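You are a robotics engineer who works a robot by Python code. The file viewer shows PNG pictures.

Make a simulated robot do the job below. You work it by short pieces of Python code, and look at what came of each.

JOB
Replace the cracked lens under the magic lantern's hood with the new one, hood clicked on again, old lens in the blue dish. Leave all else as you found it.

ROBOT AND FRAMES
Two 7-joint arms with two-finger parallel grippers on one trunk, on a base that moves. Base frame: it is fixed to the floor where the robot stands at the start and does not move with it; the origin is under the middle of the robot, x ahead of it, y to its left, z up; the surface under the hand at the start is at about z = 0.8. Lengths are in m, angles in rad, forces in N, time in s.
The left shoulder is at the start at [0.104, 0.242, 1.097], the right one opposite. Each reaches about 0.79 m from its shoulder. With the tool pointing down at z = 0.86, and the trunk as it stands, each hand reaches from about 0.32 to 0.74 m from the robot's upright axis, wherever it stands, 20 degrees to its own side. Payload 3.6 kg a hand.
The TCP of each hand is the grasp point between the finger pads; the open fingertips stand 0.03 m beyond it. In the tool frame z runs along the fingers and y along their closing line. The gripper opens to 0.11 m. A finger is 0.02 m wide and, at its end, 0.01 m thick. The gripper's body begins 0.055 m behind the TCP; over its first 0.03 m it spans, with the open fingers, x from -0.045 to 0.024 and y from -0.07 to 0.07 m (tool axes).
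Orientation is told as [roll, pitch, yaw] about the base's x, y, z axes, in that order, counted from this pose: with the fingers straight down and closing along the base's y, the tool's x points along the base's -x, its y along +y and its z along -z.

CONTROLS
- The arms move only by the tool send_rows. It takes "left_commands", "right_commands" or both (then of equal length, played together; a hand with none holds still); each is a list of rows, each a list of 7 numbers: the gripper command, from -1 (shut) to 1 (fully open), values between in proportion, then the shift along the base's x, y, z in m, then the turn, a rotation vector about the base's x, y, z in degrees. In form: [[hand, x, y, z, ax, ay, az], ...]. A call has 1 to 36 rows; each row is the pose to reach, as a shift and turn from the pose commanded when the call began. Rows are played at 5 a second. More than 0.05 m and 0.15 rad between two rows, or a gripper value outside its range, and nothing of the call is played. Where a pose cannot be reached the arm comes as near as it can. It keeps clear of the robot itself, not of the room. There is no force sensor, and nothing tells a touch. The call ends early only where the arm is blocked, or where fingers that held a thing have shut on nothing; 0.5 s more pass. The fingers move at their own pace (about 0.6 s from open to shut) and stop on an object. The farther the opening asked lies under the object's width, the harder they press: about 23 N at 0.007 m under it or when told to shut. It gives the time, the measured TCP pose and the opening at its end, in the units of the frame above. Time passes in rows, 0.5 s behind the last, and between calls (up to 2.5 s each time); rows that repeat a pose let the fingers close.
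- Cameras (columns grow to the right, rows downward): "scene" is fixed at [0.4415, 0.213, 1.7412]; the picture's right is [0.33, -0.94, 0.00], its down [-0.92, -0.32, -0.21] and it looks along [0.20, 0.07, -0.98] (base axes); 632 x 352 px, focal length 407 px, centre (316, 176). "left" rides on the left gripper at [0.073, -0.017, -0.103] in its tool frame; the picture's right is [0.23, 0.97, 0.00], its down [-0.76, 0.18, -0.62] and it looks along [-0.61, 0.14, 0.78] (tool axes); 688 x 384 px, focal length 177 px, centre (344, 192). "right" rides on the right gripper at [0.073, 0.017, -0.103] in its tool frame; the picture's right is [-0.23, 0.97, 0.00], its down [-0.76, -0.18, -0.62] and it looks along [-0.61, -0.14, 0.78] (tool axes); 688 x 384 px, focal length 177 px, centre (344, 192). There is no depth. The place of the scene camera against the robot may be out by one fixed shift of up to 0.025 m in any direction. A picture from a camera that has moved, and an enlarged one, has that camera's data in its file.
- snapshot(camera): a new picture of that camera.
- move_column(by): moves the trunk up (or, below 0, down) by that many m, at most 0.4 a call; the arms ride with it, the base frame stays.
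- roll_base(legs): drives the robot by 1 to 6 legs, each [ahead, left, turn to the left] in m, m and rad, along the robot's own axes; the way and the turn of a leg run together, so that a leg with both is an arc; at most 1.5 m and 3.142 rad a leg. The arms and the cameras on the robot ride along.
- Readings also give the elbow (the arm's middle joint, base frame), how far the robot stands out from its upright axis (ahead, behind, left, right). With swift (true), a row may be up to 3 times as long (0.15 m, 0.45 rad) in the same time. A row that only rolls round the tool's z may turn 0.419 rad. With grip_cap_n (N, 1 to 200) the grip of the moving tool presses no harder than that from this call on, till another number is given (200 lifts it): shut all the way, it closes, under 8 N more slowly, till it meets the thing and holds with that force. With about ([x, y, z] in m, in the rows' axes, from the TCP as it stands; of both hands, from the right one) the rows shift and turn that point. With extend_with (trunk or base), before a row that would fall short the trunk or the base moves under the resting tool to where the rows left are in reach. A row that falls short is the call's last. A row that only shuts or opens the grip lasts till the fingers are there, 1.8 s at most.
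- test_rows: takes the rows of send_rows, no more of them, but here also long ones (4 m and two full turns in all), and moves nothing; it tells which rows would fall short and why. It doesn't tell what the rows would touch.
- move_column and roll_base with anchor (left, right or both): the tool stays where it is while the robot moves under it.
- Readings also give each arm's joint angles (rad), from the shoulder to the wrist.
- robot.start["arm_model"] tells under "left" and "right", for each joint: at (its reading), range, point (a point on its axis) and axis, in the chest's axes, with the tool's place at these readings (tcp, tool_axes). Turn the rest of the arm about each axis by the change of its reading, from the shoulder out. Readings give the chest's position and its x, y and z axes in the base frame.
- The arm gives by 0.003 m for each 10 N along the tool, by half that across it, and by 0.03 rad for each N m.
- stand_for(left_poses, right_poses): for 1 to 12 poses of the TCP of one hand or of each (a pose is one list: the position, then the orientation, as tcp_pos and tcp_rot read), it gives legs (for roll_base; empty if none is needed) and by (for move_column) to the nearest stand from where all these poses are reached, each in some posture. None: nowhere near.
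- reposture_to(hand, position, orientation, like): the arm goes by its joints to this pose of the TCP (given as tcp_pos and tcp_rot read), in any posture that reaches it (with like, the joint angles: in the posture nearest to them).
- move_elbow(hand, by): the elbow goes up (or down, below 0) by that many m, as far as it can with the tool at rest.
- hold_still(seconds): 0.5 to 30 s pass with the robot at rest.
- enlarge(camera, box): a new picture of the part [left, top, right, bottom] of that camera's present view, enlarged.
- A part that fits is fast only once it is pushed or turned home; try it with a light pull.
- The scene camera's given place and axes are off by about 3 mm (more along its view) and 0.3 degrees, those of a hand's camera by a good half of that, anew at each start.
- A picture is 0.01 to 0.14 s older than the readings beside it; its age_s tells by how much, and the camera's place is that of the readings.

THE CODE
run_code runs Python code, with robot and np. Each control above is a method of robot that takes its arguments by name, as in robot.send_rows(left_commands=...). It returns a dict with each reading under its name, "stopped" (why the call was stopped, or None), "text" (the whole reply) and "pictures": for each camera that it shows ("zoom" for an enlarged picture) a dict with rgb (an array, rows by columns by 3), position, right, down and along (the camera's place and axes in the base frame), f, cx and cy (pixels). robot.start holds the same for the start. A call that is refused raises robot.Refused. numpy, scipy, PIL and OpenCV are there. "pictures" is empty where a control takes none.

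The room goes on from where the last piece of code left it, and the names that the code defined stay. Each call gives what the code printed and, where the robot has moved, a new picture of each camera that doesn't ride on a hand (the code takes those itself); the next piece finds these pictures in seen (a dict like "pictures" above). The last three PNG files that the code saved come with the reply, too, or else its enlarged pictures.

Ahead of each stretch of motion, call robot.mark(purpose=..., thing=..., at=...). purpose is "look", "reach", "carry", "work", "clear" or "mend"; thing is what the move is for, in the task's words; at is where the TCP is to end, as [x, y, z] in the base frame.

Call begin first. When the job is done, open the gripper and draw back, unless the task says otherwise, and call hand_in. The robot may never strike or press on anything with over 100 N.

Request:
begin()

```text
The code runs in /workdir/runs/start0.
clock: 0.0
left_tcp_pos: [0.3005, 0.4633, 1.057]
left_tcp_rot: [0.0, 0.001, -0.001]
left_gripper_width: 0.1099
left_joint angles: [1.873, -0.134, 1.063, 2.168, -0.915, -2.546, -1.1]
left_elbow: [0.4144, 0.2266, 1.1305]
right_tcp_pos: [0.4498, 0.0188, 1.019]
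right_tcp_rot: [-0.001, 0.003, -0.003]
right_gripper_width: 0.1102
right_joint angles: [2.295, 0.155, -1.768, 1.67, -1.618, 1.709, -2.232]
right_elbow: [0.3816, -0.2611, 1.2386]
trunk travel left (down, up): [-0.214, 0.549]
robot x, y, heading: [-0.0011, 0.0004, -0.002]
stands out: [0.509, 0.27, 0.534, 0.319]
chest position: [0.0869, 0.0003, 1.1014]
chest axes: [[0.9719, 0.0, -0.2354], [0.0, 1.0, -0.0001], [0.2354, 0.0001, 0.9719]]
at 0 s; pictures: scene
```

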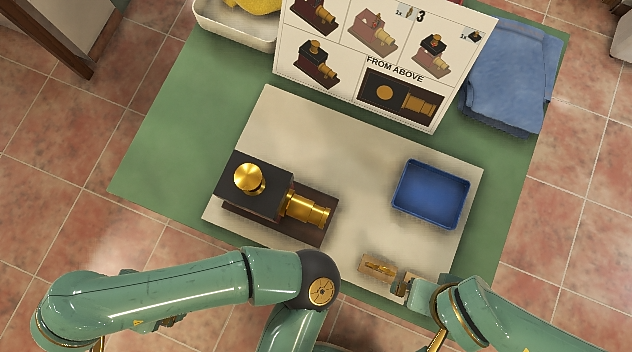

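```python
from PIL import Image
import cv2
def sv(p,name,scale=1):
    a=p['rgb'] if isinstance(p,dict) else p
    im=Image.fromarray(np.asarray(a).astype(np.uint8))
    if scale!=1: im=im.resize((int(im.width*scale),int(im.height*scale)),Image.LANCZOS)
    im.save(name)
def zoom(cam,box,name):
    r=robot.enlarge(camera=cam,box=box)
    p=r['pictures']['zoom']; sv(p,name); return p
print(robot.start.keys())
print(robot.start['arm_model'])
z1=zoom('scene',[265,0,505,140],'z1.png')
z2=zoom('scene',[200,130,360,260],'z2.png')
z3=zoom('scene',[340,230,440,310],'z3.png')
print({k:(v if k!='rgb' else v.shape) for k,v in z1.items()})
```

```text
dict_keys(['stopped', 'text', 'clock', 'left_tcp_pos', 'left_tcp_rot', 'left_gripper_width', 'left_joint angles', 'left_elbow', 'right_tcp_pos', 'right_tcp_rot', 'right_gripper_width', 'right_joint angles', 'right_elbow', 'trunk travel left (down, up)', 'robot x, y, heading', 'stands out', 'chest position', 'chest axes', 'pictures', 'arm_model'])
{'left': {'at': [1.87309, -0.13474, 1.06308, 2.16787, -0.91403, -2.54678, -1.10026], 'range': [[-1.15192, 2.96706], [-0.40143, 2.56563], [-2.56563, 2.56563], [0.03491, 2.51327], [-2.86234, 2.86234], [-2.86234, 2.86234], [-3.00197, 3.00197]], 'point': [[0.0193, 0.1735, 0.0002], [0.0192, 0.2416, 0.0002], [0.1078, 0.229, 0.0278], [0.3134, 0.2249, 0.1069], [0.2841, 0.3088, 0.145], [0.1746, 0.4638, 0.1933], [0.1876, 0.4638, 0.1398]], 'axis': [[0.0, -1.0, -0.0001], [-0.2982, -0.0001, 0.9545], [-0.9458, 0.1344, -0.2955], [-0.323, -0.4819, 0.8145], [0.5591, -0.7916, -0.2467], [0.6326, -0.3931, 0.6673], [-0.235, -0.0003, 0.972]], 'slides': [False, False, False, False, False, False, False], 'tcp': [0.2193, 0.4639, 0.0086], 'tool_axes': [[-0.972, 0.0005, -0.235], [0.0004, 1.0, 0.0004], [0.235, 0.0003, -0.972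]]}, 'right': {'at': [2.29581, 0.15568, -1.76802, 1.66958, -1.61862, 1.70903, -2.23245], 'range': [[-1.15192, 2.96706], [-0.40143, 2.56563], [-2.56563, 2.56563], [0.03491, 2.51327], [-2.86234, 2.86234], [-2.86234, 2.86234], [-3.00197, 3.00197]], 'point': [[0.0193, -0.1738, 0.0001], [0.0193, -0.2418, 0.0001], [0.0884, -0.2564, 0.0615], [0.257, -0.262, 0.2033], [0.2947, -0.1735, 0.2121], [0.3279, 0.0183, 0.1905], [0.3409, 0.0183, 0.1371]], 'axis': [[0.0, -1.0, -0.0001], [0.6636, 0.0001, -0.7481], [0.739, -0.1552, 0.6555], [-0.628, 0.1934, 0.7538], [0.1696, 0.9794, -0.11], [-0.546, 0.5327, -0.6466], [0.2351, 0.0, -0.972]], 'slides': [False, False, False, False, False, False, False], 'tcp': [0.3726, 0.0183, 0.0059], 'tool_axes': [[-0.972, 0.0008, -0.2351], [0.0008, 1.0, 0.0002], [0.2351, 0.0, -0.972]]}}
{'position': array([0.4415, 0.213 , 1.7412]), 'right': array([ 0.3297, -0.9441,  0.    ]), 'down': array([-0.9233, -0.3224, -0.2086]), 'along': array([ 0.1969,  0.0688, -0.978 ]), 'f': 1024.3, 'cx': 142.5, 'cy': 442.5, 'age_s': 0.049, 'rgb': (352, 632, 3)}
at 0 s; pictures: z1.png, z2.png, z3.png
```

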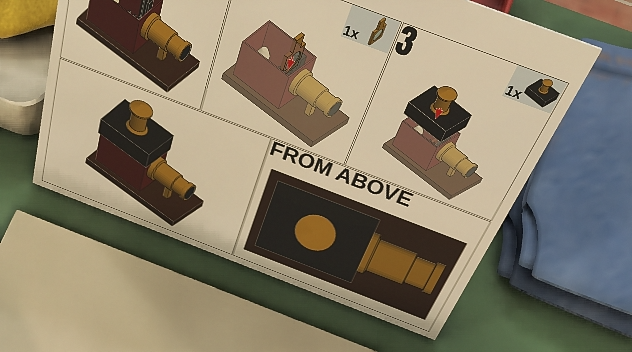

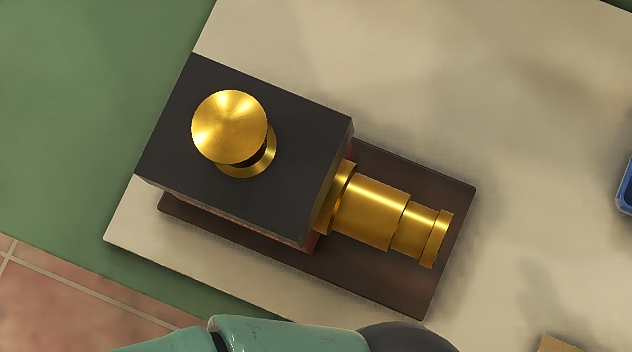

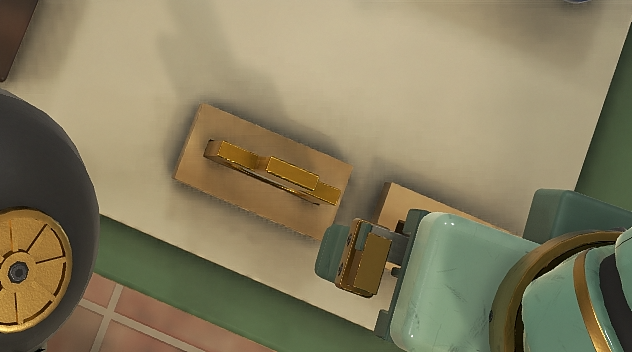

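```python
def snap(cam,name=None,scale=1):
    r=robot.snapshot(camera=cam)
    p=r['pictures'][cam]
    if name: sv(p,name,scale)
    return p
R0=snap('right','r0.png',2); L0=snap('left','l0.png',2)
z=zoom('scene',[335,0,425,60],'z1.png')
```

```text
at 0 s; pictures: r0.png, l0.png, z1.png
```

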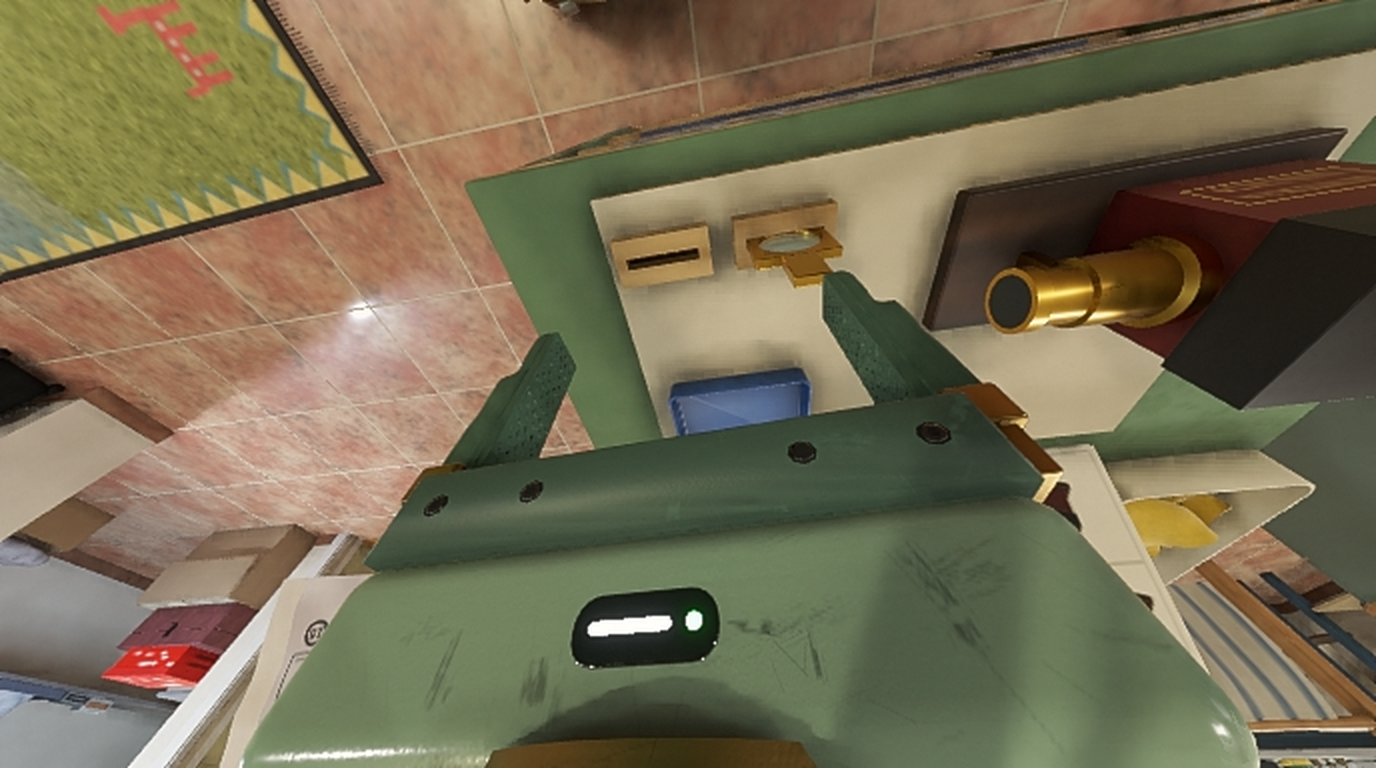

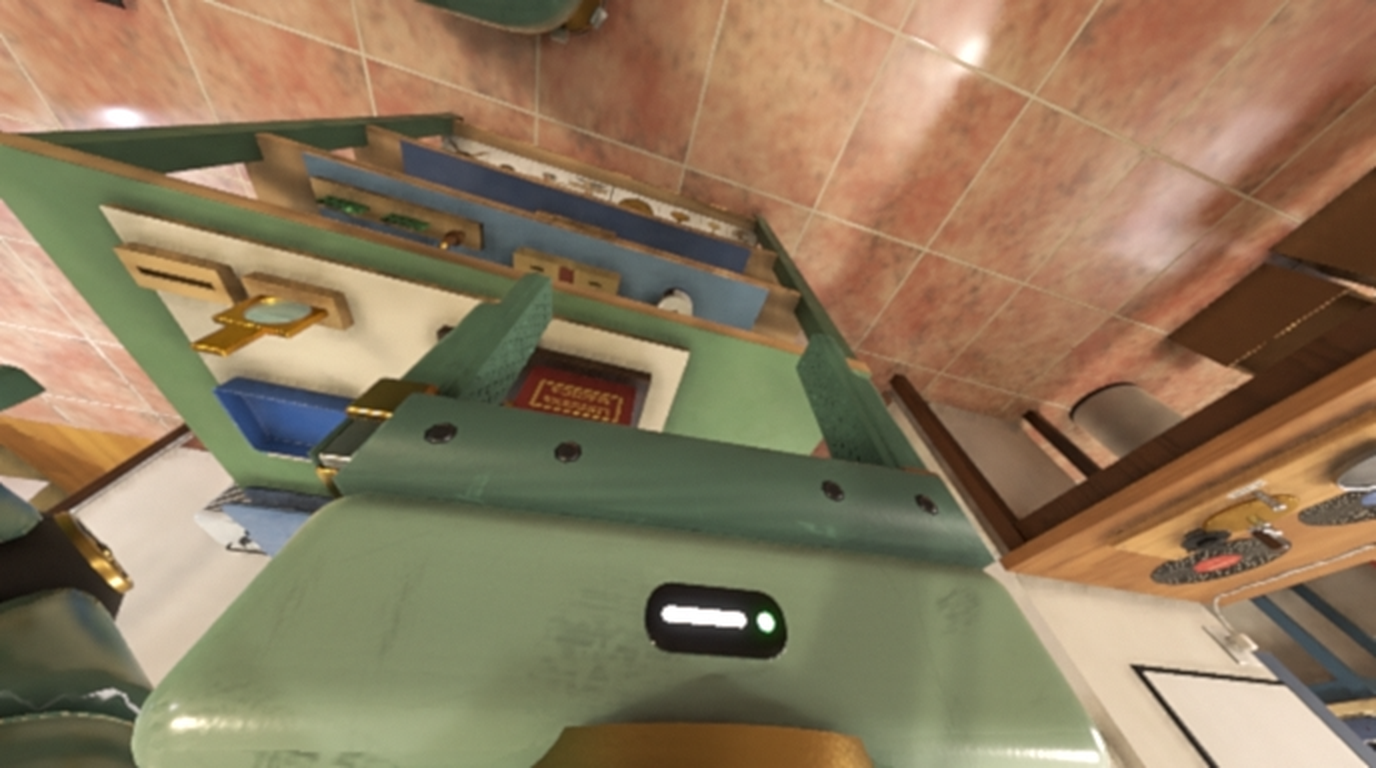

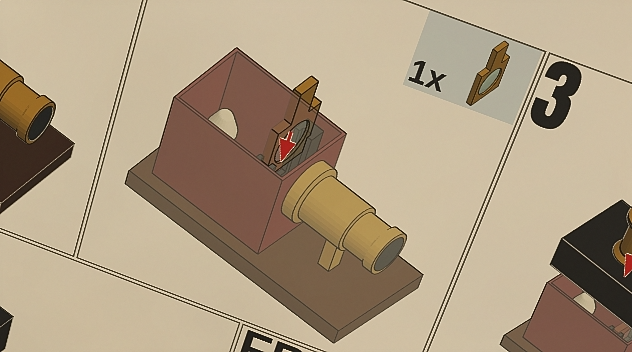

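```python
za=zoom('right',[355,90,435,150],'z1.png')
zb=zoom('left',[85,125,185,190],'z2.png')
zc=zoom('scene',[270,0,360,100],'z3.png')
for p in (R0,L0): print({k:(v if k!='rgb' else v.shape) for k,v in p.items()})
```

```text
{'position': array([0.3748, 0.0346, 1.121 ]), 'right': array([ 2.290e-01,  9.735e-01, -1.000e-04]), 'down': array([ 0.7613, -0.179 ,  0.6232]), 'along': array([ 0.6066, -0.1428, -0.782 ]), 'f': 176.7, 'cx': 344.0, 'cy': 192.0, 'age_s': 0.053, 'rgb': (384, 688, 3)}
{'position': array([0.229 , 0.4471, 1.1603]), 'right': array([-2.265e-01,  9.741e-01, -1.000e-04]), 'down': array([0.7622, 0.1773, 0.6226]), 'along': array([ 0.6064,  0.141 , -0.7825]), 'f': 176.7, 'cx': 344.0, 'cy': 192.0, 'age_s': 0.054, 'rgb': (384, 688, 3)}
at 0 s; pictures: z1.png, z2.png, z3.png
```

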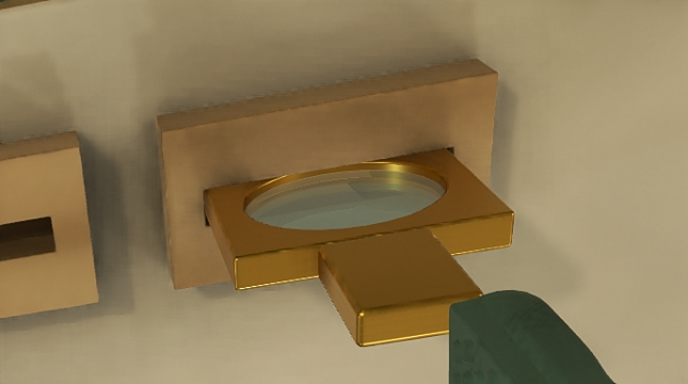

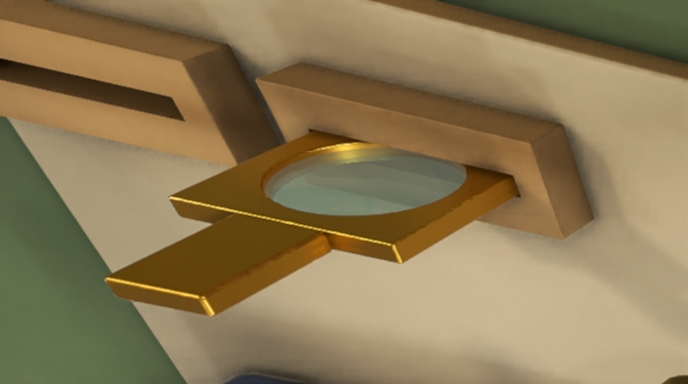

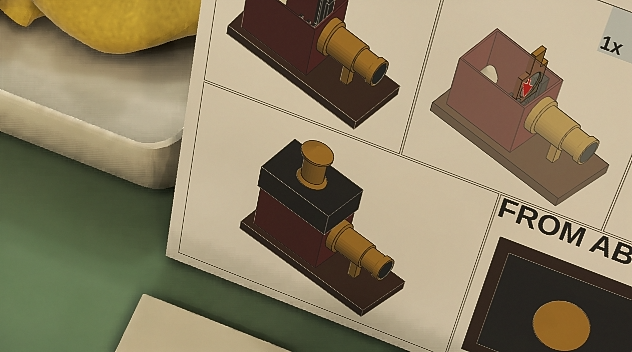

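```python
np.set_printoptions(precision=4,suppress=True)
def ray(p,uv):
    d=np.array(p['along'])+np.array(p['right'])*(uv[0]-p['cx'])/p['f']+np.array(p['down'])*(uv[1]-p['cy'])/p['f']
    return np.array(p['position'],float),d/np.linalg.norm(d)
def tri(*obs):
    A=np.zeros((3,3));b=np.zeros(3);rs=[]
    for p,uv in obs:
        o,d=ray(p,uv);M=np.eye(3)-np.outer(d,d);A+=M;b+=M@o;rs.append((o,M))
    x=np.linalg.solve(A,b)
    return x,np.array([np.linalg.norm(M@(x-o)) for o,M in rs])
def onz(p,uv,z):
    o,d=ray(p,uv);return o+d*(z-o[2])/d[2]
def proj(p,X):
    v=np.array(X)-p['position'];z=v@p['along']
    return np.array([p['cx']+p['f']*(v@p['right'])/z,p['cy']+p['f']*(v@p['down'])/z])
print('sh -y',tri((za,(237,258)),(zb,(170,197))))
print('sh +y',tri((za,(513,213)),(zb,(394,245))))
print('sh +y back',tri((za,(512,245)),(zb,(401,263))))
print('tab -y',tri((za,(359,314)),(zb,(105,279))))
print('stand -y',tri((za,(161,131)),(zb,(257,79))))
print('stand +y',tri((za,(497,71)),(zb,(530,141))))
print('stand +y bottom',tri((za,(478,59)),(zb,(563,124))))
print('scene: stand +y front', tri((za,(497,71)),(z3,(173,177))), tri((zb,(530,141)),(z3,(173,177))))
zd=zoom('right',[450,50,688,220],'z1.png')
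ze=zoom('scene',[355,245,405,290],'z2.png')
zf=zoom('left',[200,140,360,230],'z3.png')
```

```text
sh -y (array([0.4721, 0.062 , 0.8727]), array([0.0015, 0.0015]))
sh +y (array([0.4759, 0.1208, 0.8725]), array([0.0013, 0.0013]))
sh +y back (array([0.4825, 0.1206, 0.8731]), array([0.0012, 0.0012]))
tab -y (array([0.4738, 0.0797, 0.9102]), array([0.0015, 0.0015]))
stand -y (array([0.455 , 0.0526, 0.8259]), array([0.0017, 0.0017]))
stand +y (array([0.4595, 0.1319, 0.8259]), array([0.0012, 0.0012]))
stand +y bottom (array([0.4598, 0.1321, 0.8114]), array([0.0012, 0.0012]))
scene: stand +y front (array([0.4548, 0.1248, 0.8436]), array([0.0017, 0.0017])) (array([0.4604, 0.1246, 0.8216]), array([0.0047, 0.0047]))
at 0 s; pictures: z1.png, z2.png, z3.png
```

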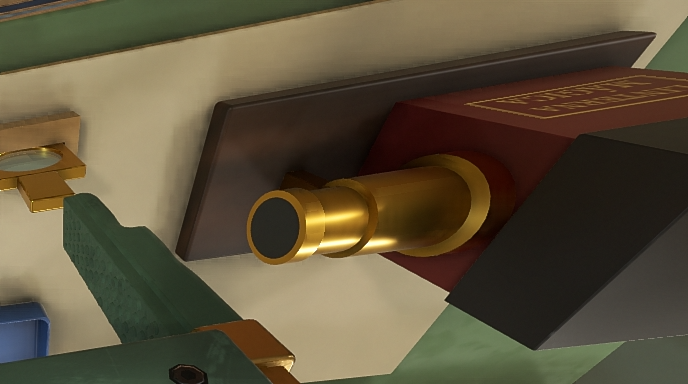

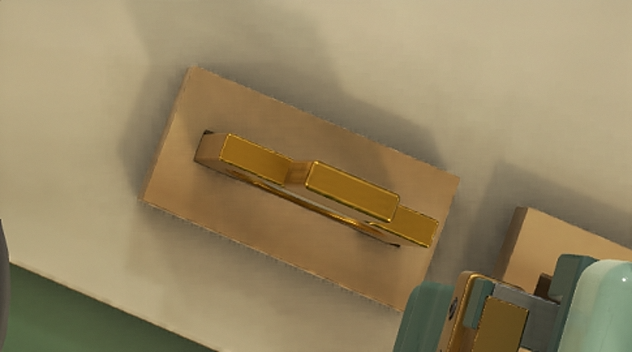

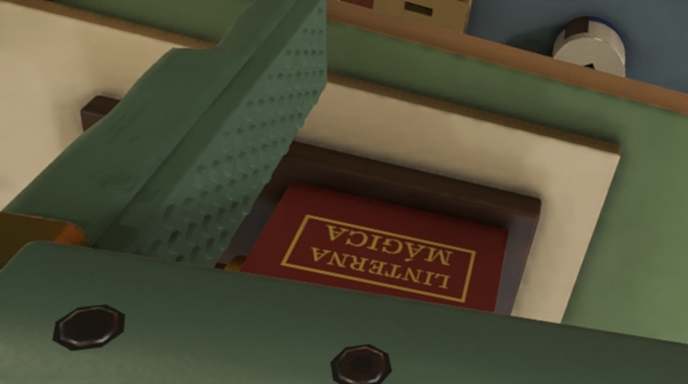

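```python
from scipy.optimize import least_squares
from scipy.spatial.transform import Rotation as Rot
S0=robot.start['pictures']['scene']
def adj(p,dp,dr):
    q=dict(p);Rm=Rot.from_rotvec(dr).as_matrix()
    q['position']=np.array(p['position'])+dp
    for k in('right','down','along'):q[k]=Rm@np.array(p[k])
    return q
pts={
'sh-y':[('r',za,(237,258)),('l',zb,(170,197)),('s',ze,(429,247))],
'sh+y':[('r',za,(513,213)),('l',zb,(394,245)),('s',ze,(219,161))],
'sh+yb':[('r',za,(512,245)),('l',zb,(401,263)),('s',ze,(230,133))],
'tab-y':[('r',za,(359,314)),('l',zb,(105,279)),('s',ze,(390,222))],
'tab-yb':[('r',za,(362,346)),('s',ze,(400,195))],
'tab+y':[('l',zb,(205,298)),('s',ze,(305,187))],
'tab+yb':[('l',zb,(213,316)),('s',ze,(315,161))],
'st+y':[('r',za,(497,71)),('l',zb,(530,141)),('s',ze,(141,200))],
'st+yb':[('l',zb,(563,239)),('s',ze,(192,65))],
'st-yb':[('r',za,(175,289)),('s',ze,(459,178))],
'base+yf':[('r',zd,(657,34)),('l',zf,(541,215)),('s',z2,(157,208))],
'base-yf':[('r',zd,(221,104)),('s',z2,(421,320))],
'base-yb':[('r',zd,(187,260)),('s',z2,(476,187))],
'hood-yb':[('r',zd,(535,349)),('s',z2,(351,117))],
'mat+yf':[('l',zf,(619,155)),('s',z2,(104,240))],
'mat-yf':[('l',L0,(50.5,103.5)),('r',R0,(295.5,100))],
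'body-yf_bot':[('l',zf,(290,184)),('r',zd,(398,103))],
}
def solve(x,ret=False):
    cams={'s':x[0:6],'r':x[6:12],'l':x[12:18]};res=[];out={}
    for n,ob in pts.items():
        o=[(adj(p,cams[c][:3],cams[c][3:]),uv) for c,p,uv in ob]
        X,e=tri(*o);out[n]=(X,e)
        for p,uv in o:
            oo,d=ray(p,uv);res+=list((np.eye(3)-np.outer(d,d))@(X-oo)/0.0005)
    res+=list(x[0:3]/0.015)+list(x[3:6]/0.004)+list(x[6:9]/0.0015)+list(x[9:12]/0.003)+list(x[12:15]/0.0015)+list(x[15:18]/0.003)
    return out if ret else np.array(res)
sol=least_squares(solve,np.zeros(18));print(sol.x.reshape(3,6),sol.cost)
for n,v in solve(sol.x,True).items():print(n,v)
SC=sol.x[:6]
def sc(p): return adj(p,SC[:3],SC[3:])
```

```text
[[ 0.0018  0.0106 -0.0068 -0.001  -0.0002  0.0013]
 [ 0.0006  0.0002 -0.0001  0.0004 -0.0005  0.0021]
 [-0.0006 -0.0003  0.0002  0.0001  0.0005 -0.004 ]] 10.939867804820356
sh-y (array([0.4708, 0.0618, 0.8737]), array([0.0001, 0.0001, 0.0001]))
sh+y (array([0.4741, 0.1205, 0.8739]), array([0.0004, 0.0003, 0.0005]))
sh+yb (array([0.4813, 0.1201, 0.8741]), array([0.0002, 0.0002, 0.0002]))
tab-y (array([0.4723, 0.0796, 0.9114]), array([0.0003, 0.0001, 0.0003]))
tab-yb (array([0.4793, 0.0796, 0.911 ]), array([0.0002, 0.0002]))
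tab+y (array([0.4735, 0.1028, 0.9112]), array([0.0002, 0.0002]))
tab+yb (array([0.4802, 0.1021, 0.9115]), array([0.0002, 0.0002]))
st+y (array([0.4582, 0.1318, 0.827 ]), array([0.0004, 0.0002, 0.0004]))
st+yb (array([0.4974, 0.1299, 0.8281]), array([0.0004, 0.0004]))
st-yb (array([0.493 , 0.0504, 0.8272]), array([0.0003, 0.0003]))
base+yf (array([0.4896, 0.463 , 0.8296]), array([0.0006, 0.0001, 0.0005]))
base-yf (array([0.4756, 0.2275, 0.8176]), array([0., 0.]))
base-yb (array([0.5923, 0.2208, 0.8286]), array([0.0009, 0.0009]))
hood-yb (array([0.5882, 0.3211, 0.9667]), array([0.0003, 0.0003]))
mat+yf (array([0.4503, 0.4985, 0.8149]), array([0.0001, 0.0001]))
mat-yf (array([ 0.4174, -0.0534,  0.8114]), array([0.0004, 0.0004]))
body-yf_bot (array([0.4959, 0.3288, 0.8327]), array([0.0001, 0.0001]))
at 0 s; pictures: none, as the robot has not moved
```

```python
zg=zoom('scene',[210,140,310,230],'z1.png')
zh=zoom('scene',[380,145,490,245],'z2.png')
zi=zoom('scene',[290,30,350,95],'z3.png')
H=[onz(sc(z2),uv,0.967) for uv in [(192,52),(351,117),(298,243),(134,173)]]
print(np.array(H),np.mean(H,0))
for i in range(4):
    d=H[(i+1)%4]-H[i];print(np.linalg.norm(d),np.degrees(np.arctan2(d[1],d[0])))
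print('chimney foot',onz(sc(z2),(245,146),0.969))
for z in (1.0,1.01,1.02,1.03,1.04):print(onz(sc(z2),(229.5,127),z),np.linalg.norm(onz(sc(z2),(191,127),z)-onz(sc(z2),(268,127),z)))
```

```text
[[0.5955 0.4455 0.967 ]
 [0.5884 0.3209 0.967 ]
 [0.4919 0.325  0.967 ]
 [0.4998 0.4513 0.967 ]] [0.5439 0.3857 0.967 ]
0.12482557983856238 -93.27937245569827
0.09658752682885702 177.57343231159737
0.12658806317257706 86.41281381367388
0.09589729843706195 -3.472401472895085
chimney foot [0.5435 0.3841 0.969 ]
[0.5482 0.3923 1.    ] 0.052371039797197184
[0.5468 0.39   1.01  ] 0.05165789874725254
[0.5454 0.3877 1.02  ] 0.05094475769730792
[0.5439 0.3854 1.03  ] 0.050231616647363336
[0.5425 0.3831 1.04  ] 0.049518475597418773
at 0 s; pictures: z1.png, z2.png, z3.png
```

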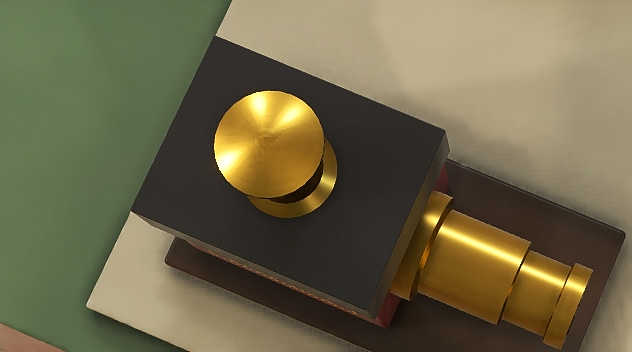

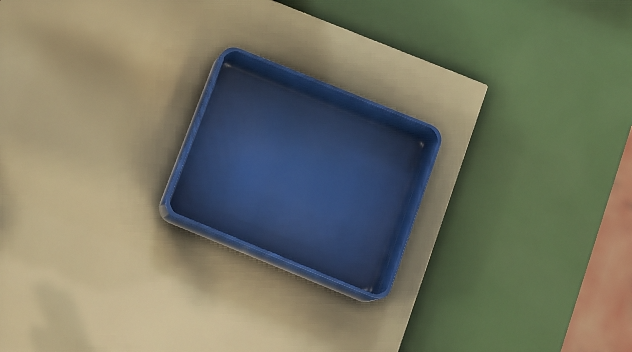

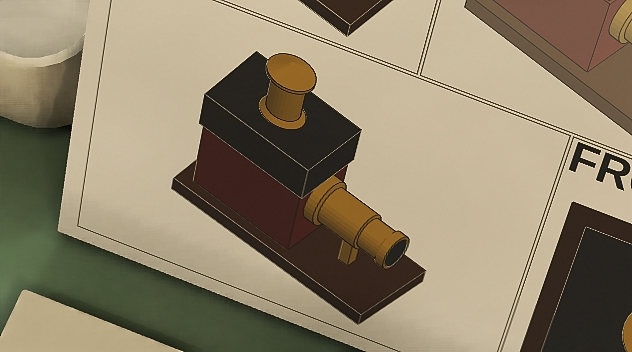

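```python
for z in (0.835,0.845):
    D=[onz(sc(zh),uv,z) for uv in [(224,44),(445,130),(385,303),(159,213)]];print(np.array(D),np.mean(D,0))
print('floor',np.array([onz(sc(zh),uv,0.815) for uv in [(226,64),(425,142)]]))
print('table',np.array([onz(sc(S0),uv,0.803) for uv in [(107,191),(570,33),(240,245)]]), onz(R0,(233,92),0.803))
print('sheet',np.array([onz(sc(S0),uv,0.805) for uv in [(273,73),(433,135)]]))
print('dish rim',tri((R0,(404,189)),(sc(zh),(163,209))),tri((R0,(335,197)),(sc(zh),(382,299))))
yw=np.radians(-3.3)
Lp=[[0.544,0.3855,1.02,0,0,yw],[0.544,0.3855,1.10,0,0,yw],[0.52,0.58,1.10,0,0,yw]]
Rp=[[0.541,0.345,0.95,0,0,yw],[0.541,0.345,1.07,0,0,yw],[0.66,0.03,0.90,0,0,yw],[0.476,0.091,0.91,0,0,yw+np.pi/2],[0.476,0.091,0.98,0,0,yw+np.pi/2]]
r=robot.stand_for(left_poses=Lp,right_poses=Rp);print(r['text'])
r=robot.stand_for(left_poses=Lp+Rp);print(r['text'])
```

```text
[[ 0.7353  0.1007  0.835 ]
 [ 0.7276 -0.0489  0.835 ]
 [ 0.6086 -0.0417  0.835 ]
 [ 0.6159  0.1079  0.835 ]] [0.6719 0.0295 0.835 ]
[[ 0.732   0.1021  0.845 ]
 [ 0.7245 -0.0459  0.845 ]
 [ 0.6067 -0.0388  0.845 ]
 [ 0.614   0.1092  0.845 ]] [0.6693 0.0316 0.845 ]
floor [[ 0.7291  0.0928  0.815 ]
 [ 0.7219 -0.0447  0.815 ]]
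table [[ 0.437   0.7338  0.803 ]
 [ 1.1924 -0.1952  0.803 ]
 [ 0.424   0.3975  0.803 ]] [ 0.3837 -0.1484  0.803 ]
sheet [[0.8404 0.4742 0.805 ]
 [0.8172 0.0581 0.805 ]]
dish rim (array([0.6205, 0.1051, 0.8305]), array([0.0007, 0.0007])) (array([ 0.6118, -0.0414,  0.8272]), array([0.0001, 0.0001]))
legs: [[0.15, 0.225, 0.0]]
by: 0.1
legs: [[0.075, 0.075, 0.0], [0.0, 0.0, -0.262]]
by: 0.0
at 0 s; pictures: scene
```

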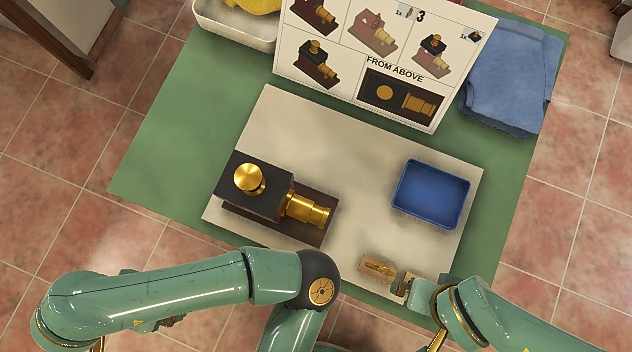

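```python
AM=robot.start['arm_model']
def Rtool(rpy): return Rot.from_euler('xyz',rpy).as_matrix()@np.diag([-1,1,-1.])
def fk(h,q):
    m=AM[h];T=np.eye(4);P=[]
    for i in range(7):
        p=np.array(m['point'][i]);a=np.array(m['axis'][i]);a=a/np.linalg.norm(a)
        P.append(T[:3,:3]@p+T[:3,3])
        Rm=Rot.from_rotvec(a*(q[i]-m['at'][i])).as_matrix();M=np.eye(4);M[:3,:3]=Rm;M[:3,3]=p-Rm@p;T=T@M
    return T[:3,:3]@np.array(m['tcp'])+T[:3,3],T[:3,:3]@np.array(m['tool_axes']).T,np.array(P)
CA=np.array(robot.start['chest axes']).T;CP=np.array(robot.start['chest position'])
for h in('left','right'):
    p,Rm,P=fk(h,robot.start[h+'_joint angles']);print(CP+CA@p);print(CA@Rm);print(CP+P@CA.T)
for z in (0,0.1,0.2,0.3):print(onz(L0,(262,17),z),onz(L0,(295,12),z),onz(R0,(285,7),z))
zoom('left',[190,0,330,60],'z1.png');zoom('right',[230,0,370,90],'z2.png')
print('leg',onz(L0,(228,58),0),onz(L0,(380,108),0))
```

```text
[0.3018 0.4644 1.0581]
[[-1.     -0.0014 -0.0009]
 [-0.0014  1.      0.0003]
 [ 0.0009  0.0003 -1.    ]]
[[0.1057 0.1738 1.097 ]
 [0.1056 0.2419 1.0971]
 [0.1982 0.2294 1.103 ]
 [0.4167 0.2254 1.1315]
 [0.3971 0.3093 1.1754]
 [0.3019 0.4642 1.2481]
 [0.3019 0.4643 1.193 ]]
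[0.45   0.0188 1.019 ]
[[-1.      0.0004 -0.0018]
 [ 0.0003  1.     -0.0005]
 [ 0.0018 -0.0005 -1.    ]]
[[ 0.1057 -0.1735  1.097 ]
 [ 0.1057 -0.2415  1.097 ]
 [ 0.1873 -0.256   1.1403]
 [ 0.3847 -0.2615  1.2383]
 [ 0.4233 -0.1729  1.2379]
 [ 0.4503  0.0189  1.2089]
 [ 0.4502  0.0189  1.154 ]]
[0.193  0.0435 0.    ] [0.1412 0.1934 0.    ] [ 0.1662 -0.1846  0.    ]
[0.1961 0.0783 0.1   ] [0.1487 0.2153 0.1   ] [ 0.1848 -0.165   0.1   ]
[0.1992 0.1131 0.2   ] [0.1563 0.2371 0.2   ] [ 0.2034 -0.1455  0.2   ]
[0.2023 0.1479 0.3   ] [0.1639 0.259  0.3   ] [ 0.222  -0.1259  0.3   ]
leg [ 0.3928 -0.1383  0.    ] [0.4419 0.7216 0.    ]
at 0 s; pictures: z1.png, z2.png
```

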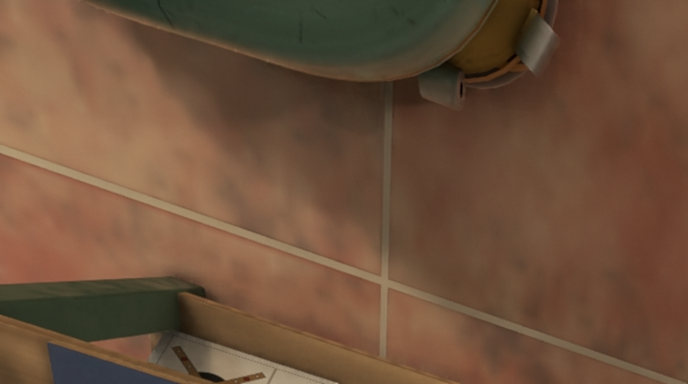

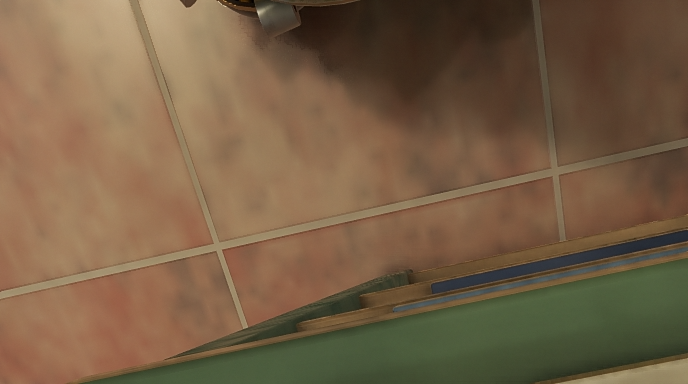

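```python
def fkJ(h,q):
    m=AM[h];T=np.eye(4);P=[];A=[]
    for i in range(7):
        p=np.array(m['point'][i]);a=np.array(m['axis'][i]);a=a/np.linalg.norm(a)
        P.append(T[:3,:3]@p+T[:3,3]);A.append(T[:3,:3]@a)
        Rm=cv2.Rodrigues(a*(q[i]-m['at'][i]))[0];M=np.eye(4);M[:3,:3]=Rm;M[:3,3]=p-Rm@p;T=T@M
    x=T[:3,:3]@np.array(m['tcp'])+T[:3,3];P=np.array(P);A=np.array(A)
    return x,T[:3,:3]@np.array(m['tool_axes']).T,P,np.vstack([np.cross(A,x-P).T,A.T])
def ik(h,pos,Rw,q0,cp,ca=CA,it=60):
    rg=np.array(AM[h]['range']);q=np.array(q0,float);pt=ca.T@(np.array(pos)-cp);Rt=ca.T@Rw
    for _ in range(it):
        x,Rm,P,J=fkJ(h,q);e=np.r_[pt-x,0.3*Rot.from_matrix(Rt@Rm.T).as_rotvec()]
        if np.linalg.norm(e)<2e-4:break
        J[3:]*=0.3;dq=J.T@np.linalg.solve(J@J.T+1e-4*np.eye(6),e);n=np.abs(dq).max()
        if n>0.3:dq*=0.3/n
        q=np.clip(q+dq,rg[:,0]+0.02,rg[:,1]-0.02)
    return q,np.linalg.norm(e),cp+ca@P[3],np.minimum(q-rg[:,0],rg[:,1]-q).min()
rng=np.random.default_rng(0)
def fam(h,pos,rpy,cp,n=60,show=8):
    rg=np.array(AM[h]['range']);S=[]
    for _ in range(n):
        s=ik(h,pos,Rtool(rpy),rng.uniform(rg[:,0],rg[:,1]),cp)
        if s[1]<1e-3:S.append(s)
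    S.sort(key=lambda s:-s[3]);K=[]
    for s in S:
        if all(np.abs(s[0]-k[0]).max()>0.5 for k in K):K.append(s)
    print(h,pos,np.round(rpy,2))
    for s in K[:show]:print('  ',np.round(s[0],2),np.round(s[2],2),round(s[3],2))
    return K
cp=CP+[0.11,0.22,0.08]
for p in Lp:fam('left',p[:3],p[3:],cp)
for p in Rp:fam('right',p[:3],p[3:],cp)
fam('right',[0.476,0.091,0.91],[0,0,yw-np.pi/2],cp);
```

```text
left [0.544, 0.3855, 1.02] [ 0.    0.   -0.06]
   [ 1.55  0.73 -1.15  2.14  2.45 -2.4   2.23] [0.46 0.65 1.12] 0.37
   [ 2.03  0.78 -1.71  2.14  2.28 -1.81  1.86] [0.45 0.66 1.23] 0.37
   [ 1.81  0.78 -1.46  2.14 -2.19  2.04 -2.52] [0.46 0.66 1.18] 0.37
   [ 2.53  0.59 -2.31  2.14  2.31 -1.24  1.51] [0.43 0.62 1.34] 0.26
   [ 2.54  0.58 -2.32  2.14 -1.5   1.23 -2.32] [0.43 0.62 1.34] 0.25
   [ 1.46  0.69 -1.05  2.14 -2.67  2.56 -2.86] [0.46 0.64 1.1 ] 0.14
   [-0.62  2.55  0.84  2.14  2.31 -1.25  1.52] [0.43 0.62 1.34] 0.02
   [-1.13  2.36  1.45  2.14  2.28 -1.83  1.87] [0.45 0.66 1.22] 0.02
left [0.544, 0.3855, 1.1] [ 0.    0.   -0.06]
   [ 2.45  0.72 -1.94  2.08 -1.64  1.71 -2.49] [0.42 0.65 1.32] 0.44
   [ 1.95  0.75 -1.34  2.08 -2.13  2.26 -2.64] [0.46 0.65 1.22] 0.36
   [ 2.27  0.76 -1.73  2.08  2.55 -1.89  1.84] [0.44 0.65 1.28] 0.31
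   [-0.66  2.43  1.17  2.08  2.55 -1.68  1.67] [0.42 0.65 1.33] 0.13
   [ 1.79  0.71 -1.15  2.08  2.75 -2.51  2.33] [0.47 0.64 1.18] 0.11
   [ 2.88  0.45 -2.49  2.08  2.71 -1.21  1.21] [0.37 0.58 1.42] 0.08
   [-1.11  2.38  1.7   2.08 -2.04  2.15 -2.6 ] [0.46 0.66 1.24] 0.04
   [-0.42  2.55  0.87  2.08 -1.35  1.42 -2.51] [0.4  0.62 1.38] 0.02
left [0.52, 0.58, 1.1] [ 0.    0.   -0.06]
   [-0.23  1.89  0.71  2.12  2.57 -1.96  1.31] [0.29 0.75 1.27] 0.3
   [ 2.73  1.3  -2.21  2.12  2.59 -2.06  1.4 ] [0.29 0.76 1.25] 0.24
   [-0.71  1.8   1.27  2.12  2.63 -2.2   1.5 ] [0.3  0.76 1.23] 0.24
   [ 2.25  1.35 -1.66  2.12  2.65 -2.27  1.56] [0.31 0.76 1.22] 0.21
   [ 1.42  1.25 -0.71  2.12 -2.66  2.81  2.69] [0.33 0.75 1.15] 0.05
   [ 2.86 -0.38  2.37  2.12  0.42  1.19  1.68] [0.38 0.36 1.42] 0.02
   [ 0.13  2.55 -0.05  2.12  2.74 -1.16  0.57] [0.27 0.64 1.43] 0.02
right [0.541, 0.345, 0.95] [ 0.    0.   -0.06]
   [ 1.64 -0.16 -1.51  1.43 -2.41  2.   -2.16] [0.51 0.06 1.13] 0.24
   [ 1.99 -0.2  -1.88  1.43  2.24 -1.5   2.06] [0.51 0.07 1.22] 0.2
   [ 2.15 -0.27 -2.05  1.43 -1.47  1.28 -1.94] [0.5  0.09 1.26] 0.13
   [ 1.22 -0.28 -1.06  1.43  2.07 -2.81  2.67] [0.47 0.09 1.03] 0.06
right [0.541, 0.345, 1.07] [ 0.    0.   -0.06]
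   [ 2.01 -0.16 -1.52  1.4  -2.03  1.98 -2.17] [0.51 0.06 1.24] 0.24
   [ 1.89 -0.18 -1.38  1.4   2.39 -2.18  2.41] [0.52 0.06 1.21] 0.22
   [ 2.34 -0.21 -1.88  1.4  -1.41  1.54 -2.11] [0.48 0.07 1.32] 0.2
   [ 2.61 -0.34 -2.18  1.4  -0.86  1.28 -2.26] [0.43 0.1  1.37] 0.06
   [ 2.49 -0.27 -2.05  1.4   2.81 -1.38  1.76] [0.45 0.09 1.35] 0.06
right [0.66, 0.03, 0.9] [ 0.    0.   -0.06]
   [ 1.92  0.6  -2.02  1.62 -1.89  1.4  -2.5 ] [ 0.49 -0.18  1.2 ] 0.5
   [ 1.13  0.5  -0.85  1.62  1.9  -2.43  1.79] [ 0.45 -0.15  1.01] 0.43
   [ 1.29  0.6  -1.11  1.62 -2.74  2.16 -2.94] [ 0.46 -0.18  1.05] 0.06
right [0.476, 0.091, 0.91] [0.   0.   1.51]
   [ 1.97  0.6  -2.04  2.32  1.81 -1.43  0.61] [ 0.49 -0.18  1.21] 0.19
   [ 1.17  0.64 -1.21  2.32  2.06 -2.37  0.9 ] [ 0.44 -0.19  1.03] 0.19
   [ 1.61  0.69 -1.66  2.32 -2.41  1.84  2.69] [ 0.47 -0.2   1.12] 0.19
   [ 1.19  0.65 -1.23  2.32 -2.84  2.35  2.29] [ 0.44 -0.19  1.03] 0.02
right [0.476, 0.091, 0.98] [0.   0.   1.51]
   [ 1.45  0.65 -1.23  2.36  2.33 -2.35  1.01] [ 0.47 -0.19  1.09] 0.15
   [ 1.96  0.68 -1.76  2.36 -2.07  1.71  2.77] [ 0.47 -0.2   1.21] 0.15
   [ 1.47  0.65 -1.26  2.36 -2.53  2.31  2.43] [ 0.47 -0.19  1.1 ] 0.15
   [ 2.5   0.45 -2.32  2.36 -1.61  1.03  2.94] [ 0.45 -0.14  1.35] 0.06
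   [-1.13  2.47  1.34  2.36  2.1  -1.66  0.65] [ 0.47 -0.19  1.22] 0.02
right [0.476, 0.091, 0.91] [ 0.    0.   -1.63]
   [ 1.92  0.62 -1.99  2.32  1.82 -1.48 -2.52] [ 0.48 -0.18  1.2 ] 0.19
   [ 2.21  0.46 -2.3   2.32 -1.96  1.1  -0.06] [ 0.49 -0.14  1.27] 0.19
   [ 1.82  0.66 -1.88  2.32 -2.25  1.6  -0.3 ] [ 0.48 -0.19  1.17] 0.19
   [ 1.29  0.67 -1.33  2.32  1.99 -2.21 -2.31] [ 0.45 -0.19  1.05] 0.19
   [ 1.24  0.66 -1.28  2.32 -2.77  2.27 -0.78] [ 0.44 -0.19  1.04] 0.09
   [ 0.96  0.55 -0.98  2.32  2.33 -2.84 -1.95] [ 0.41 -0.16  0.98] 0.02
at 0 s; pictures: none, as the robot has not moved
```

```python
for dz in (0,0.08):
    cp=CP+[0.10,0.25,dz];print('dz',dz)
    qr=np.array(robot.start['right_joint angles'])
    for p in [[0.45,0.019,1.019,0,0,0],Rp[1],Rp[0],[0.64,0.03,0.90,0,-0.9,-np.pi/2*0],[0.476,0.091,0.98,0,0,yw-np.pi/2],[0.476,0.091,0.91,0,0,yw-np.pi/2]]:
        s=ik('right',p[:3],Rtool(p[3:]),qr,cp);qr=s[0];print(' R',np.round(s[0],2),round(s[1],4),np.round(s[2],2),round(s[3],2))
    for seed in ([2.3,0.9,-1.73,2.08,2.5,-1.89,1.84],[2.4,0.9,-1.8,2.08,-1.7,1.8,-2.5]):
        q=seed
        for p in [[0.48,0.53,1.11,0,0,yw],Lp[0],Lp[1],[0.54,0.60,1.10,0,0,yw]]:
            s=ik('left',p[:3],Rtool(p[3:]),q,cp);q=s[0];print(' L',np.round(s[0],2),round(s[1],4),np.round(s[2],2),round(s[3],2))
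            if p[0]==0.48:qe=q
        q0=np.array(robot.start['left_joint angles'])
        if dz==0:
          for t in np.linspace(0,1,9):
            x,Rm,P=fk('left',q0+(qe-q0)*t);print('     ',np.round(cp+CA@x,2),np.round((CA@Rm)[:,2],2),np.round(cp+CA@P[3],2))
```

```text
dz 0
 R [ 2.53  1.06 -1.89  2.41 -1.7   1.86 -2.45] 0.0 [ 0.34 -0.25  1.21] 0.1
 R [ 2.4  -0.09 -1.74  1.37 -1.51  1.81 -2.27] 0.0 [0.46 0.07 1.26] 0.31
 R [ 2.19 -0.1  -1.84  1.51 -1.62  1.56 -2.04] 0.0 [0.49 0.07 1.2 ] 0.3
 R [ 2.39  0.67 -2.55  2.32 -2.84  1.23 -1.34] 0.0686 [ 0.43 -0.17  1.22] 0.02
 R [ 2.37  0.77 -1.9   2.33 -1.71  1.63 -0.54] 0.0 [ 0.42 -0.19  1.22] 0.19
 R [ 2.23  0.74 -2.01  2.36 -1.89  1.49 -0.41] 0.0002 [ 0.44 -0.18  1.19] 0.15
 L [ 2.95  1.03 -2.19  2.12  2.84 -2.05  1.58] 0.0254 [0.3  0.75 1.25] 0.02
 L [ 2.53  0.58 -2.05  2.01  2.57 -1.56  1.61] 0.0 [0.42 0.64 1.27] 0.3
 L [ 2.68  0.55 -2.02  1.87  2.83 -1.76  1.59] 0.0 [0.39 0.63 1.3 ] 0.04
 L [ 2.84  1.09 -2.21  1.88  2.82 -2.16  1.38] 0.0 [0.31 0.76 1.23] 0.05
      [0.4  0.71 1.06] [-0.  0. -1.] [0.52 0.48 1.13]
      [0.41 0.78 1.23] [ 0.44  0.61 -0.65] [0.51 0.51 1.18]
      [0.37 0.75 1.42] [0.55 0.83 0.06] [0.49 0.55 1.22]
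      [0.35 0.61 1.55] [0.54 0.57 0.62] [0.46 0.58 1.26]
      [0.39 0.46 1.56] [0.68 0.17 0.71] [0.43 0.61 1.28]
      [0.48 0.4  1.48] [ 0.92 -0.    0.38] [0.4  0.65 1.29]
      [0.56 0.43 1.35] [ 0.98  0.12 -0.18] [0.36 0.68 1.29]
      [0.56 0.5  1.21] [ 0.64  0.23 -0.73] [0.33 0.72 1.28]
      [0.49 0.54 1.11] [ 0.05  0.05 -1.  ] [0.3  0.75 1.25]
 L [ 2.72  1.09 -1.9   2.13 -1.76  2.23 -2.96] 0.0 [0.32 0.76 1.22] 0.04
 L [ 2.34  0.64 -1.82  2.01 -1.7   1.77 -2.46] 0.0 [0.44 0.65 1.23] 0.51
 L [ 2.5   0.6  -1.79  1.87 -1.61  1.95 -2.62] 0.0 [0.42 0.65 1.27] 0.38
 L [ 2.95  1.03 -2.41  1.88 -1.69  2.02 -2.98] 0.0785 [0.3  0.75 1.25] 0.02
      [0.4  0.71 1.06] [-0.  0. -1.] [0.52 0.48 1.13]
      [0.35 0.81 1.21] [ 0.05  0.72 -0.69] [0.51 0.52 1.17]
      [0.22 0.79 1.39] [-0.35  0.94 -0.03] [0.49 0.55 1.21]
      [0.11 0.62 1.52] [-0.76  0.42  0.49] [0.47 0.59 1.23]
      [0.14 0.39 1.54] [-0.7  -0.43  0.56] [0.44 0.63 1.25]
      [0.28 0.25 1.46] [-0.15 -0.96  0.22] [0.41 0.66 1.26]
      [0.45 0.27 1.33] [ 0.41 -0.85 -0.32] [0.38 0.69 1.26]
      [0.52 0.4  1.2 ] [ 0.48 -0.36 -0.8 ] [0.35 0.73 1.25]
      [0.48 0.53 1.11] [-0.  0. -1.] [0.32 0.76 1.22]
dz 0.08
 R [ 2.37  1.06 -2.04  2.49 -1.89  1.65 -2.29] 0.0012 [ 0.36 -0.25  1.26] 0.02
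 R [ 2.23 -0.08 -1.77  1.48 -1.62  1.67 -2.11] 0.0 [0.49 0.06 1.3 ] 0.32
 R [ 2.01 -0.12 -1.91  1.51 -1.75  1.46 -1.95] 0.0 [0.51 0.07 1.23] 0.28
 R [ 2.2   0.51 -2.55  2.23 -2.84  1.28 -1.11] 0.1242 [ 0.47 -0.13  1.26] 0.02
 R [ 2.15  0.75 -1.96  2.36 -1.95  1.53 -0.41] 0.0 [ 0.44 -0.19  1.25] 0.15
 R [ 1.99  0.71 -2.07  2.32 -2.14  1.42 -0.31] 0.0001 [ 0.46 -0.18  1.21] 0.19
 L [ 2.41  1.19 -1.77  2.28  2.69 -2.1   1.76] 0.0 [0.33 0.77 1.25] 0.18
 L [ 2.09  0.66 -1.79  2.07  2.28 -1.72  1.85] 0.0 [0.46 0.66 1.25] 0.44
 L [ 2.28  0.65 -1.75  2.01  2.54 -1.84  1.84] 0.0002 [0.44 0.66 1.29] 0.32
 L [ 2.33  1.24 -1.8   2.02  2.59 -2.16  1.47] 0.0 [0.32 0.78 1.23] 0.27
 L [ 2.55  1.17 -1.93  2.28 -1.82  2.01 -2.79] 0.0 [0.32 0.77 1.27] 0.21
 L [ 2.19  0.64 -1.9   2.07 -1.82  1.61 -2.32] 0.0 [0.46 0.66 1.27] 0.44
 L [ 2.35  0.64 -1.83  2.01 -1.69  1.76 -2.45] 0.0002 [0.44 0.65 1.31] 0.51
 L [ 2.87  1.11 -2.47  2.02 -1.73  1.81 -2.98] 0.0265 [0.3  0.76 1.3 ] 0.02
at 0 s; pictures: none, as the robot has not moved
```

```python
ST={}
def show(r):
    ST.update({k:v for k,v in r.items() if k not in('pictures',)})
    print('stopped:',r['stopped']);print(r['text'])
robot.mark(purpose='reach',thing="magic lantern's hood",at=[0.544,0.3855,1.025])
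r=robot.move_column(by=0.08);print(r['stopped'])
r=robot.roll_base(legs=[[0.10,0.24,0]],anchor='right');show(r)
```

```text
None
stopped: None
clock: 7.2
left_tcp_pos: [0.4031, 0.7, 1.137]
left_tcp_rot: [0.0, 0.002, -0.001]
left_gripper_width: 0.1099
left_joint angles: [1.915, -0.23, 1.208, 2.096, -1.114, -2.29, -1.112]
left_elbow: [0.4784, 0.4317, 1.2498]
right_tcp_pos: [0.452, 0.0155, 1.0992]
right_tcp_rot: [-0.001, 0.004, -0.002]
right_gripper_width: 0.1102
right_joint angles: [2.41, 0.981, -1.915, 2.307, -1.709, 1.826, -2.468]
right_elbow: [0.3344, -0.2505, 1.2931]
trunk travel left (down, up): [-0.294, 0.469]
robot x, y, heading: [0.0999, 0.2339, -0.004]
stands out: [0.448, 0.305, 0.534, 0.554]
chest position: [0.1563, 0.2356, 1.1811]
chest axes: [[0.9882, -0.0008, -0.1533], [0.0008, 1.0, -0.0001], [0.1533, 0.0, 0.9882]]
at 7 s; pictures: scene
```

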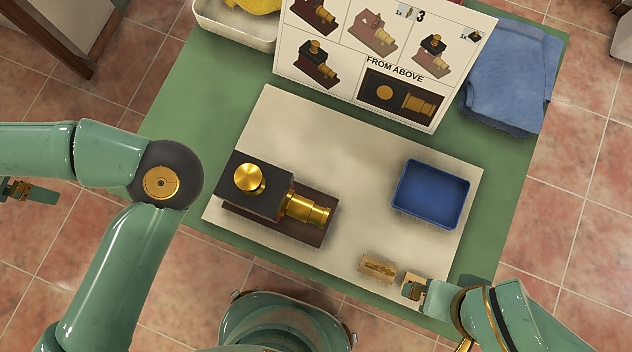

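```python
cp=np.array(ST['chest position']);ca=np.array(ST['chest axes']).T
qr=np.array(ST['right_joint angles'])
for p in [Rp[1],Rp[0],[0.66,0.03,0.92,0,0,yw],[0.476,0.091,0.98,0,0,yw-np.pi/2],[0.476,0.091,0.91,0,0,yw-np.pi/2]]:
    s=ik('right',p[:3],Rtool(p[3:]),qr,cp,ca);qr=s[0];print(' R',np.round(s[0],2),round(s[1],4),np.round(s[2],2),round(s[3],2))
for seed,y in (([2.1,0.8,-1.73,2.08,2.4,-1.89,1.84],yw),([2.1,0.8,-1.8,2.08,-1.7,1.8,-2.5],yw)):
    q=seed
    for p in [[0.53,0.41,1.11,0,0,y],[0.544,0.3855,1.025,0,0,y],[0.544,0.3855,1.10,0,0,y],[0.56,0.58,1.10,0,0,y]]:
        s=ik('left',p[:3],Rtool(p[3:]),q,cp,ca);q=s[0];print(' L',np.round(s[0],2),round(s[1],4),np.round(s[2],2),round(s[3],2))
R1=snap('right','r0.png',2); L1=snap('left','l0.png',2)
print(proj(L1,[0.544,0.3855,1.0]),proj(R1,[0.544,0.3855,1.0]))
```

```text
R [ 2.13 -0.16 -1.81  1.3  -1.61  1.69 -2.23] 0.0 [0.46 0.07 1.29] 0.25
 R [ 1.91 -0.18 -1.93  1.33 -1.71  1.48 -2.08] 0.0 [0.47 0.08 1.22] 0.22
 R [ 1.92  0.53 -2.12  1.43 -1.71  1.37 -2.67] 0.0 [ 0.45 -0.14  1.22] 0.33
 R [ 2.05  0.68 -1.97  2.23 -1.92  1.51 -0.47] 0.0 [ 0.42 -0.18  1.25] 0.28
 R [ 1.9   0.64 -2.06  2.2  -2.07  1.4  -0.37] 0.0001 [ 0.44 -0.17  1.21] 0.32
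 L [ 2.17  0.75 -1.71  1.97  2.57 -1.95  1.78] 0.0 [0.4  0.67 1.28] 0.29
 L [ 1.95  0.68 -1.72  1.97  2.29 -1.8   1.77] 0.0002 [0.43 0.65 1.23] 0.55
 L [ 2.13  0.66 -1.7   1.91  2.53 -1.93  1.79] 0.0001 [0.42 0.65 1.28] 0.33
 L [ 2.12  1.12 -1.71  1.83  2.54 -2.15  1.41] 0.0 [0.33 0.74 1.24] 0.32
 L [ 2.24  0.74 -1.8   1.97 -1.77  1.88 -2.62] 0.0001 [0.4  0.67 1.3 ] 0.39
 L [ 2.05  0.66 -1.85  1.97 -1.87  1.69 -2.46] 0.0 [0.43 0.65 1.25] 0.54
 L [ 2.2   0.65 -1.8   1.91 -1.77  1.84 -2.58] 0.0001 [0.41 0.64 1.29] 0.42
 L [ 2.64  0.97 -2.42  1.83 -1.65  1.72 -2.98] 0.0391 [0.31 0.72 1.32] 0.02
[127.8693 166.7194] [671.3728 140.3444]
at 7 s; pictures: r0.png, l0.png
```

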